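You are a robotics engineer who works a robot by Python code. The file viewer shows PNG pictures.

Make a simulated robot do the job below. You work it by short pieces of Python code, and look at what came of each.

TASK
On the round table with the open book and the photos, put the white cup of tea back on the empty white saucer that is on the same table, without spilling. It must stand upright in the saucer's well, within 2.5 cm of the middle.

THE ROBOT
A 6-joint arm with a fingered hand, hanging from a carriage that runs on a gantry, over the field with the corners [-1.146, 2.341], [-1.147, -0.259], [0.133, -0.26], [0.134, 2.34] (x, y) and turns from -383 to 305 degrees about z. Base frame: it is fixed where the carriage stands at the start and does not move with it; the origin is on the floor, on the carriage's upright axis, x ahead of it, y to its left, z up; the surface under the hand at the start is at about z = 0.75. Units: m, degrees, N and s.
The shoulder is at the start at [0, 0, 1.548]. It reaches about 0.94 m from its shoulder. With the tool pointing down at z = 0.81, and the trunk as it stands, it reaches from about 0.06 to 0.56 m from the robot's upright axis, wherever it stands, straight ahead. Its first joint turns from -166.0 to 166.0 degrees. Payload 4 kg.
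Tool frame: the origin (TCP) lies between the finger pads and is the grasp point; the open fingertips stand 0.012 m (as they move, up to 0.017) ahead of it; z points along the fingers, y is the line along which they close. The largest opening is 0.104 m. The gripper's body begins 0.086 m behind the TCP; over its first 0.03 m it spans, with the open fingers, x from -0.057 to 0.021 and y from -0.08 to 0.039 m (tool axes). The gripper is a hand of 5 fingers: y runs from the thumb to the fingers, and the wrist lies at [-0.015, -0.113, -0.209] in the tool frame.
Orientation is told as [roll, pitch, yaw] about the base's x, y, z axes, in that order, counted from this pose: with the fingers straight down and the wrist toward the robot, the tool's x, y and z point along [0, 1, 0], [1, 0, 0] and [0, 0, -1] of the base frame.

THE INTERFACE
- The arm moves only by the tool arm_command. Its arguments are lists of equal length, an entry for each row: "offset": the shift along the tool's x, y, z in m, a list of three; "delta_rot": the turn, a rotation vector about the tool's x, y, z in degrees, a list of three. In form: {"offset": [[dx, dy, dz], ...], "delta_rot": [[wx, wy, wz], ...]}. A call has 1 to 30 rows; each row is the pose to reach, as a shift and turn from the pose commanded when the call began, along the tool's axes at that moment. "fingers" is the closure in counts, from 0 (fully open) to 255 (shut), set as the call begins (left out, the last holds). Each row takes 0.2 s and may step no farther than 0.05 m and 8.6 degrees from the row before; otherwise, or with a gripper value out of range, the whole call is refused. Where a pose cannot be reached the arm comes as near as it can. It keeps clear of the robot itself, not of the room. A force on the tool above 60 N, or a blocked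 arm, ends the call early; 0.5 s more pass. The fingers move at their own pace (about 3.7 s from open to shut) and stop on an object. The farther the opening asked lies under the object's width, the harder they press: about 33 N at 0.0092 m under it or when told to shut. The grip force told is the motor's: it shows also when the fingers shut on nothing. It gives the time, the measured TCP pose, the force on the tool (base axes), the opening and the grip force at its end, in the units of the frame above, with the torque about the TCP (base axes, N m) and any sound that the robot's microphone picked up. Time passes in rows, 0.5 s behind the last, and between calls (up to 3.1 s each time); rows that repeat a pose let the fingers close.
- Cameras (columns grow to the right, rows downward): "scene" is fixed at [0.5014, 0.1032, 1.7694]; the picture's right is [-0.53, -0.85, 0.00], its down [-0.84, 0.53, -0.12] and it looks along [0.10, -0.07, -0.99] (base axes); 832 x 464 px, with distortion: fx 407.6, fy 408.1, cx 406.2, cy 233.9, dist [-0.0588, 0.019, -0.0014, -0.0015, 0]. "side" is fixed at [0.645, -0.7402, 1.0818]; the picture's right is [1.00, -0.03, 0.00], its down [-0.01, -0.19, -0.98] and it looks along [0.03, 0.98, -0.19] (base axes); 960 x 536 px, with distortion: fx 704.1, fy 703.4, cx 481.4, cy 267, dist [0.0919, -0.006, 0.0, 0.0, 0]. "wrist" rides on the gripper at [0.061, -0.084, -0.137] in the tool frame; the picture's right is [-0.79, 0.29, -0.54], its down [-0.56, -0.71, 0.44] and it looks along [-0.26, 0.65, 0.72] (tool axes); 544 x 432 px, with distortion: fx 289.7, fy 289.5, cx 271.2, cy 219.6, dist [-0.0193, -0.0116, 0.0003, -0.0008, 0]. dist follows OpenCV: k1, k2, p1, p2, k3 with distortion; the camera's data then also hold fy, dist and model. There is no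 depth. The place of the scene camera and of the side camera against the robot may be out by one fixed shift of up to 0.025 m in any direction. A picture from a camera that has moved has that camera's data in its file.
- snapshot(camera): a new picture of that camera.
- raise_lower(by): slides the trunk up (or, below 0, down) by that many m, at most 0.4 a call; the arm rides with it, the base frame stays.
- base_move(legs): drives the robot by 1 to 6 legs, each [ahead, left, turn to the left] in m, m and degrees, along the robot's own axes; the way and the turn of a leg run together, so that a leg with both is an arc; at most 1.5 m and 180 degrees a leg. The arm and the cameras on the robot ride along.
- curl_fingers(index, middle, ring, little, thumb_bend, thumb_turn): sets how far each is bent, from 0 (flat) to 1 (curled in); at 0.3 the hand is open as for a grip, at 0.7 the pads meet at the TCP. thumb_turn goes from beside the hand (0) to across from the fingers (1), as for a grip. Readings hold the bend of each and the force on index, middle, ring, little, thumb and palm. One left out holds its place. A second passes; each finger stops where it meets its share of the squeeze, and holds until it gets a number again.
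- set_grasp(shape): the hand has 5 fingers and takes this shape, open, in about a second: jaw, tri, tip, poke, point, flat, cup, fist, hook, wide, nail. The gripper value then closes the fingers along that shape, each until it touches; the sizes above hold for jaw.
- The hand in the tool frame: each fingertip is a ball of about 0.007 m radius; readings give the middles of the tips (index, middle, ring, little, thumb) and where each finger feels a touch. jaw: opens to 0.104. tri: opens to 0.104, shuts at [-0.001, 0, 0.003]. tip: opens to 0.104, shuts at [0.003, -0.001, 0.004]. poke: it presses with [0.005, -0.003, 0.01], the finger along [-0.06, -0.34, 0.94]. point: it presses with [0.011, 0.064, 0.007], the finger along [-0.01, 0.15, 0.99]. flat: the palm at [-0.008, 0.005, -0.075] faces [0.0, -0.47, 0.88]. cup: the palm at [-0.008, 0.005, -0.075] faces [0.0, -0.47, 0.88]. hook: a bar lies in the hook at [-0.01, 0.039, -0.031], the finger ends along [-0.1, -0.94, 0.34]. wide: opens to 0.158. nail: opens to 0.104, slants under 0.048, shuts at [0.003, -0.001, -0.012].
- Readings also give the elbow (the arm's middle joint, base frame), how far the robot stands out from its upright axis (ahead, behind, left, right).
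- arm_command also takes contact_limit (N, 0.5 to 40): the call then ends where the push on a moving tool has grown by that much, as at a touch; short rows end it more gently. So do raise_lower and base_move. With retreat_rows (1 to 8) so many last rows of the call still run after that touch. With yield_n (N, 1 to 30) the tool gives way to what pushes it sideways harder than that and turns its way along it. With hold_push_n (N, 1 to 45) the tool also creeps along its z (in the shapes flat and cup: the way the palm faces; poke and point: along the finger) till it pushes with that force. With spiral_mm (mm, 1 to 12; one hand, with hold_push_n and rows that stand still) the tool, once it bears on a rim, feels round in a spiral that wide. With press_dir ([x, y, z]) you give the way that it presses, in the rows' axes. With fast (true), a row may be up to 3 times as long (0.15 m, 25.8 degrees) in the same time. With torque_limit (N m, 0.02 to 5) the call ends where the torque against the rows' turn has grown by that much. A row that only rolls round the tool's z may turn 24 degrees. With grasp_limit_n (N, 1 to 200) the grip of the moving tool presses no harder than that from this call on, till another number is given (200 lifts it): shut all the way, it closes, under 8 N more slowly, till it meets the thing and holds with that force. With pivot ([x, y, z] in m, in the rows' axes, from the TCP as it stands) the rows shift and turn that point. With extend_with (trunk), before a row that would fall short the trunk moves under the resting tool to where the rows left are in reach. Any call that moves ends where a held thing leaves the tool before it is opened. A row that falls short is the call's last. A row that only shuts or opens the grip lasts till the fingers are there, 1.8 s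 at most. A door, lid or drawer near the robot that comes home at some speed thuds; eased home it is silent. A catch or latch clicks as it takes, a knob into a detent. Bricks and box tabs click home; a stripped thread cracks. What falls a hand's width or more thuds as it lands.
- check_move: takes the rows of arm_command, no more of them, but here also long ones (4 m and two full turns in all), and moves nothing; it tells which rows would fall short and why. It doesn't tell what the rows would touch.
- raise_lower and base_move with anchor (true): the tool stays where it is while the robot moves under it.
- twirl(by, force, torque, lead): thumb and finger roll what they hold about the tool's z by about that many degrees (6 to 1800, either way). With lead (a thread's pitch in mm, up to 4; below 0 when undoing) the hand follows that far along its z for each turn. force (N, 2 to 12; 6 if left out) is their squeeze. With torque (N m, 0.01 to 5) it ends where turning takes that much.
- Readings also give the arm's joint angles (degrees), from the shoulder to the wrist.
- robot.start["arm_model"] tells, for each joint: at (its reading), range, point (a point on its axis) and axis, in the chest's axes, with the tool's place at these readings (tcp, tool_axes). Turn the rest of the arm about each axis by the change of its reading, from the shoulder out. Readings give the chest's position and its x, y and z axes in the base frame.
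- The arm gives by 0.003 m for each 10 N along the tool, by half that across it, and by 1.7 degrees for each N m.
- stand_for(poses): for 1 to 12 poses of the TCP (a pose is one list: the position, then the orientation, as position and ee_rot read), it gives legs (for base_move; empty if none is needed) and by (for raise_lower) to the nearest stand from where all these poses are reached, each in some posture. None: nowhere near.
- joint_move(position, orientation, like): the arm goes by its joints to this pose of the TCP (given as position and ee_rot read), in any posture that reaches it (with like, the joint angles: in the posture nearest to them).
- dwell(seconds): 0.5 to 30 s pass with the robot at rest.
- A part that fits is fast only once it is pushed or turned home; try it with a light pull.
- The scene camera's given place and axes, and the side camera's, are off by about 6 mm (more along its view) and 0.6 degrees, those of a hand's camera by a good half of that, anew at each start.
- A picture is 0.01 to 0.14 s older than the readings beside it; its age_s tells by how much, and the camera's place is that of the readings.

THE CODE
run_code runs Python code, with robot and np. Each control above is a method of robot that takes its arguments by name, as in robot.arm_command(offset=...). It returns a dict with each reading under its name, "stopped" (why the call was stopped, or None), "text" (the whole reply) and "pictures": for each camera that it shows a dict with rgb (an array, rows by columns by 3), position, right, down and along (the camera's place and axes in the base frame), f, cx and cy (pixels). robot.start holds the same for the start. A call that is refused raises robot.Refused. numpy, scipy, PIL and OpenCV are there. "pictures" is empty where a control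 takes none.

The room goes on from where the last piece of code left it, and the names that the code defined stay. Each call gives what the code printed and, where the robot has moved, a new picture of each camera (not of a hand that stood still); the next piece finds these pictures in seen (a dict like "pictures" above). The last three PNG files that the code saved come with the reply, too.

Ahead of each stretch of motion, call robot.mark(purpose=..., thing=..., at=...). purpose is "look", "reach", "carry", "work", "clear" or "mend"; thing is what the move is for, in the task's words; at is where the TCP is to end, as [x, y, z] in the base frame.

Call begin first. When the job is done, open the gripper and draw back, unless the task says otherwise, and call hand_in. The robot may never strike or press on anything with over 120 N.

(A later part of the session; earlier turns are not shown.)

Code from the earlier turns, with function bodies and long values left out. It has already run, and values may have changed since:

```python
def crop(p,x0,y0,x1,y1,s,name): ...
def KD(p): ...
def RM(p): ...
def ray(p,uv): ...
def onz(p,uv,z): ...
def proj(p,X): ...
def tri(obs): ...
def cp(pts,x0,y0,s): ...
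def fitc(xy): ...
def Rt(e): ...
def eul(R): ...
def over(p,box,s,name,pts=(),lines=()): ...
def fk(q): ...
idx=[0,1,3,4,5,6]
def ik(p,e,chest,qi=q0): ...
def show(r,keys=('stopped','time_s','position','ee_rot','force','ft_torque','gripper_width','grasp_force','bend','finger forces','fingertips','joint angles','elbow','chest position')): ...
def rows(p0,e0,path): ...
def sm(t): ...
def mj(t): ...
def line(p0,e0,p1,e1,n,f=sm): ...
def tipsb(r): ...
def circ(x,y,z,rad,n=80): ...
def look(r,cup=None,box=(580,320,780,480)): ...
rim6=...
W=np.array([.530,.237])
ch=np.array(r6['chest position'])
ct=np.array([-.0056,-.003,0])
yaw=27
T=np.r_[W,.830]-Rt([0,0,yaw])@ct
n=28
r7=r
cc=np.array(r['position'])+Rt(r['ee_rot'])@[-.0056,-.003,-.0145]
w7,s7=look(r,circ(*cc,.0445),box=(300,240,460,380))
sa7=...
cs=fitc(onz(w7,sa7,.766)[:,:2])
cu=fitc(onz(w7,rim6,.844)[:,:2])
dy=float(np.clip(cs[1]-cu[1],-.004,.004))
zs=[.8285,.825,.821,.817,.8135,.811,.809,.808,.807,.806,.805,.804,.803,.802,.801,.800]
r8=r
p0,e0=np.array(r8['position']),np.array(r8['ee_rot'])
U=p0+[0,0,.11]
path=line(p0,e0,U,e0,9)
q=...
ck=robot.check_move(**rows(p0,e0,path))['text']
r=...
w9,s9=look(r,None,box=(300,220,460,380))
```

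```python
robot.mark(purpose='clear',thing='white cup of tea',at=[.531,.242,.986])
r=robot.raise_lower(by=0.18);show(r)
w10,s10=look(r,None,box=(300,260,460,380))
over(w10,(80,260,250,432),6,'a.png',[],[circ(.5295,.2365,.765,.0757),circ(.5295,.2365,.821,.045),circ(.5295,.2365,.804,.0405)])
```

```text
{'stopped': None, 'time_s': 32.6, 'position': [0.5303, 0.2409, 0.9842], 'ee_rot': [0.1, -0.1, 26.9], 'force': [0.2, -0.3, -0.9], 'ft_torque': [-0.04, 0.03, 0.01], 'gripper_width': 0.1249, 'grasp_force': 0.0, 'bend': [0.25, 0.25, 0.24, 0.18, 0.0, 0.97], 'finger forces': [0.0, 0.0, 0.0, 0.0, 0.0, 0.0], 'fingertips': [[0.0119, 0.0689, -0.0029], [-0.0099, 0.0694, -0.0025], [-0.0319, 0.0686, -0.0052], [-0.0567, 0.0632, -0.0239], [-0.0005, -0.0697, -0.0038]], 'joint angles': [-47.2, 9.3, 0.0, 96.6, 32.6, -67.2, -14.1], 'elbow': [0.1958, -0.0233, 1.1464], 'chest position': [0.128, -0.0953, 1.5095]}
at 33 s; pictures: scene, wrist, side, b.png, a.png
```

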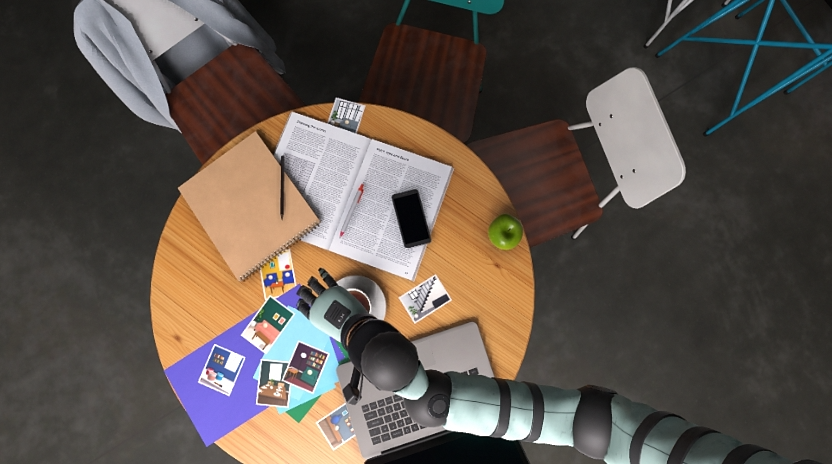

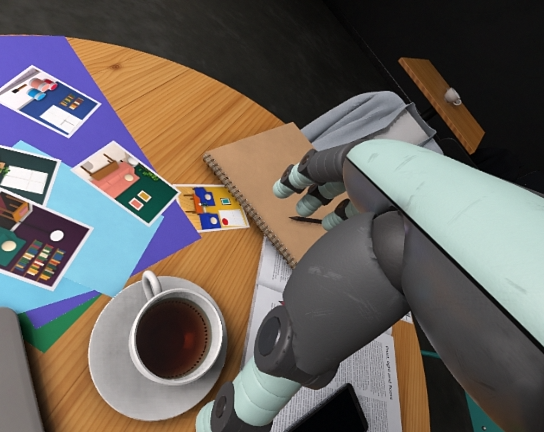

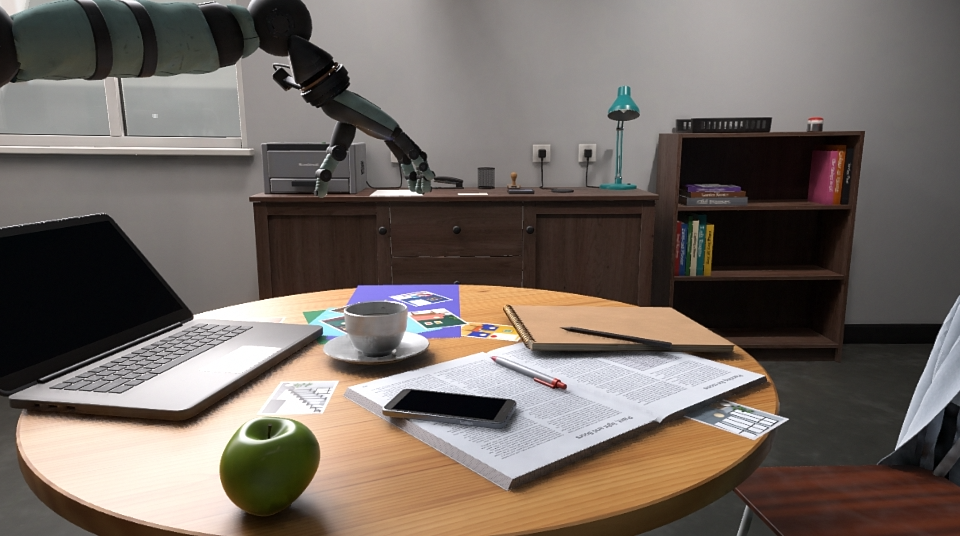

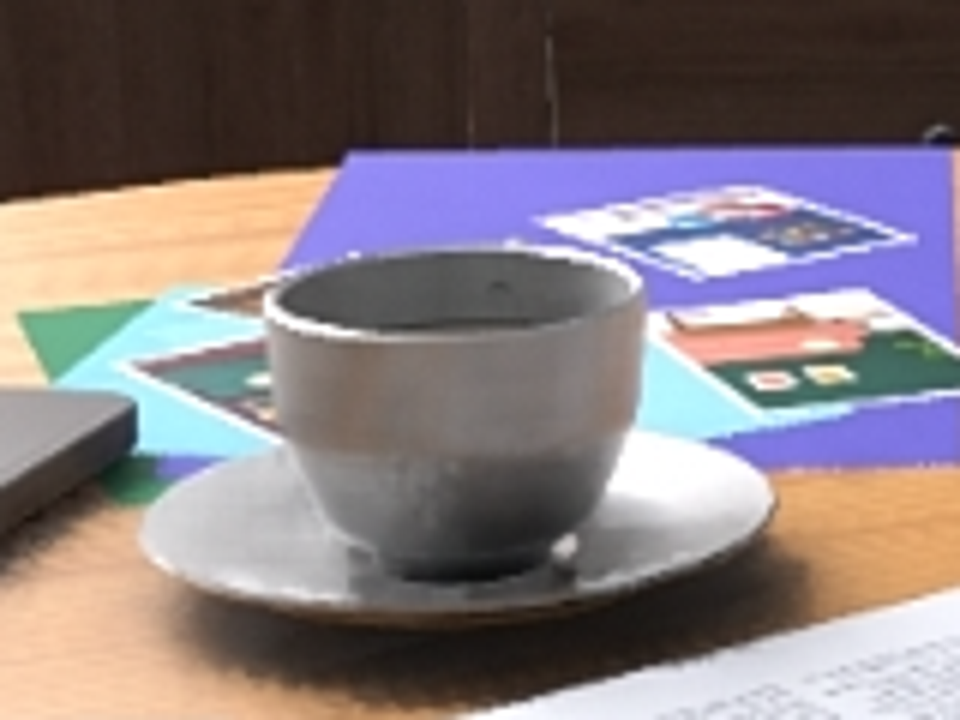

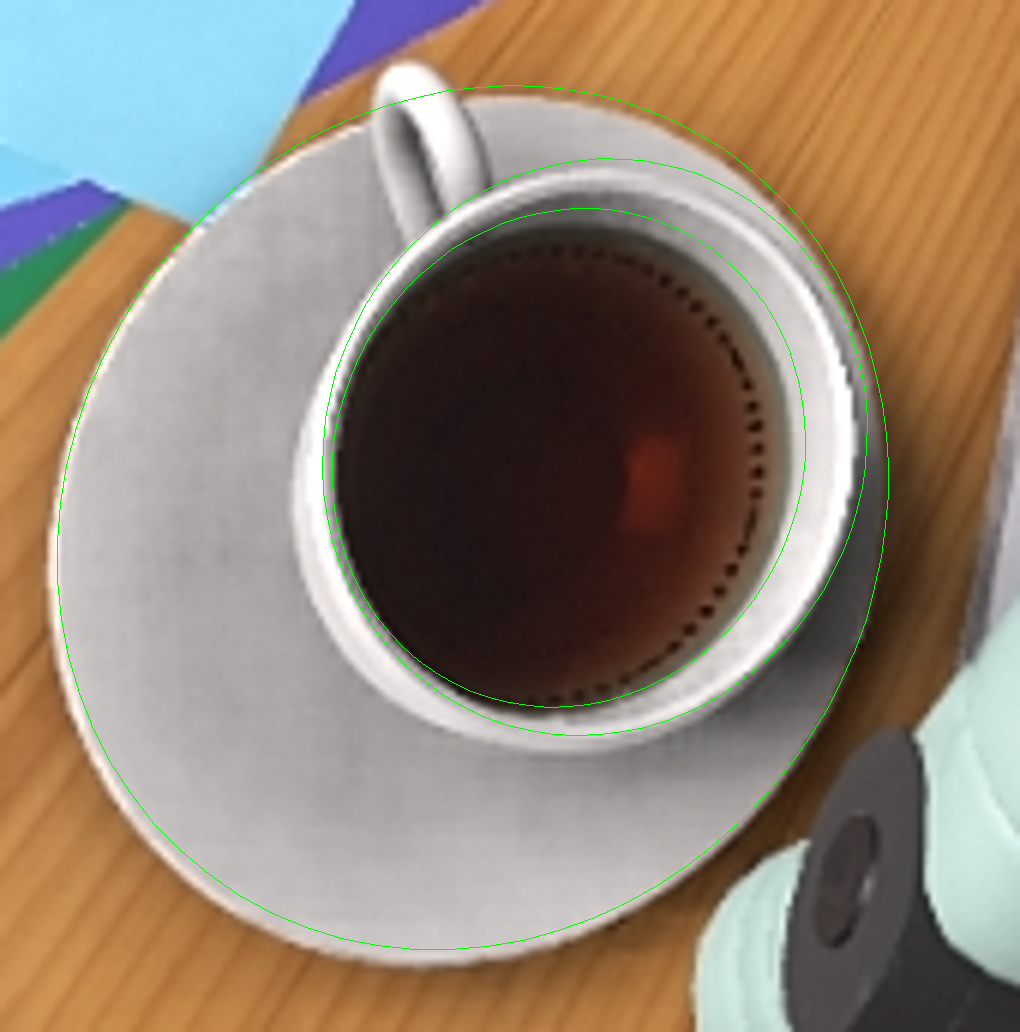

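Request:
hand_in()

```text
Handed in.
```

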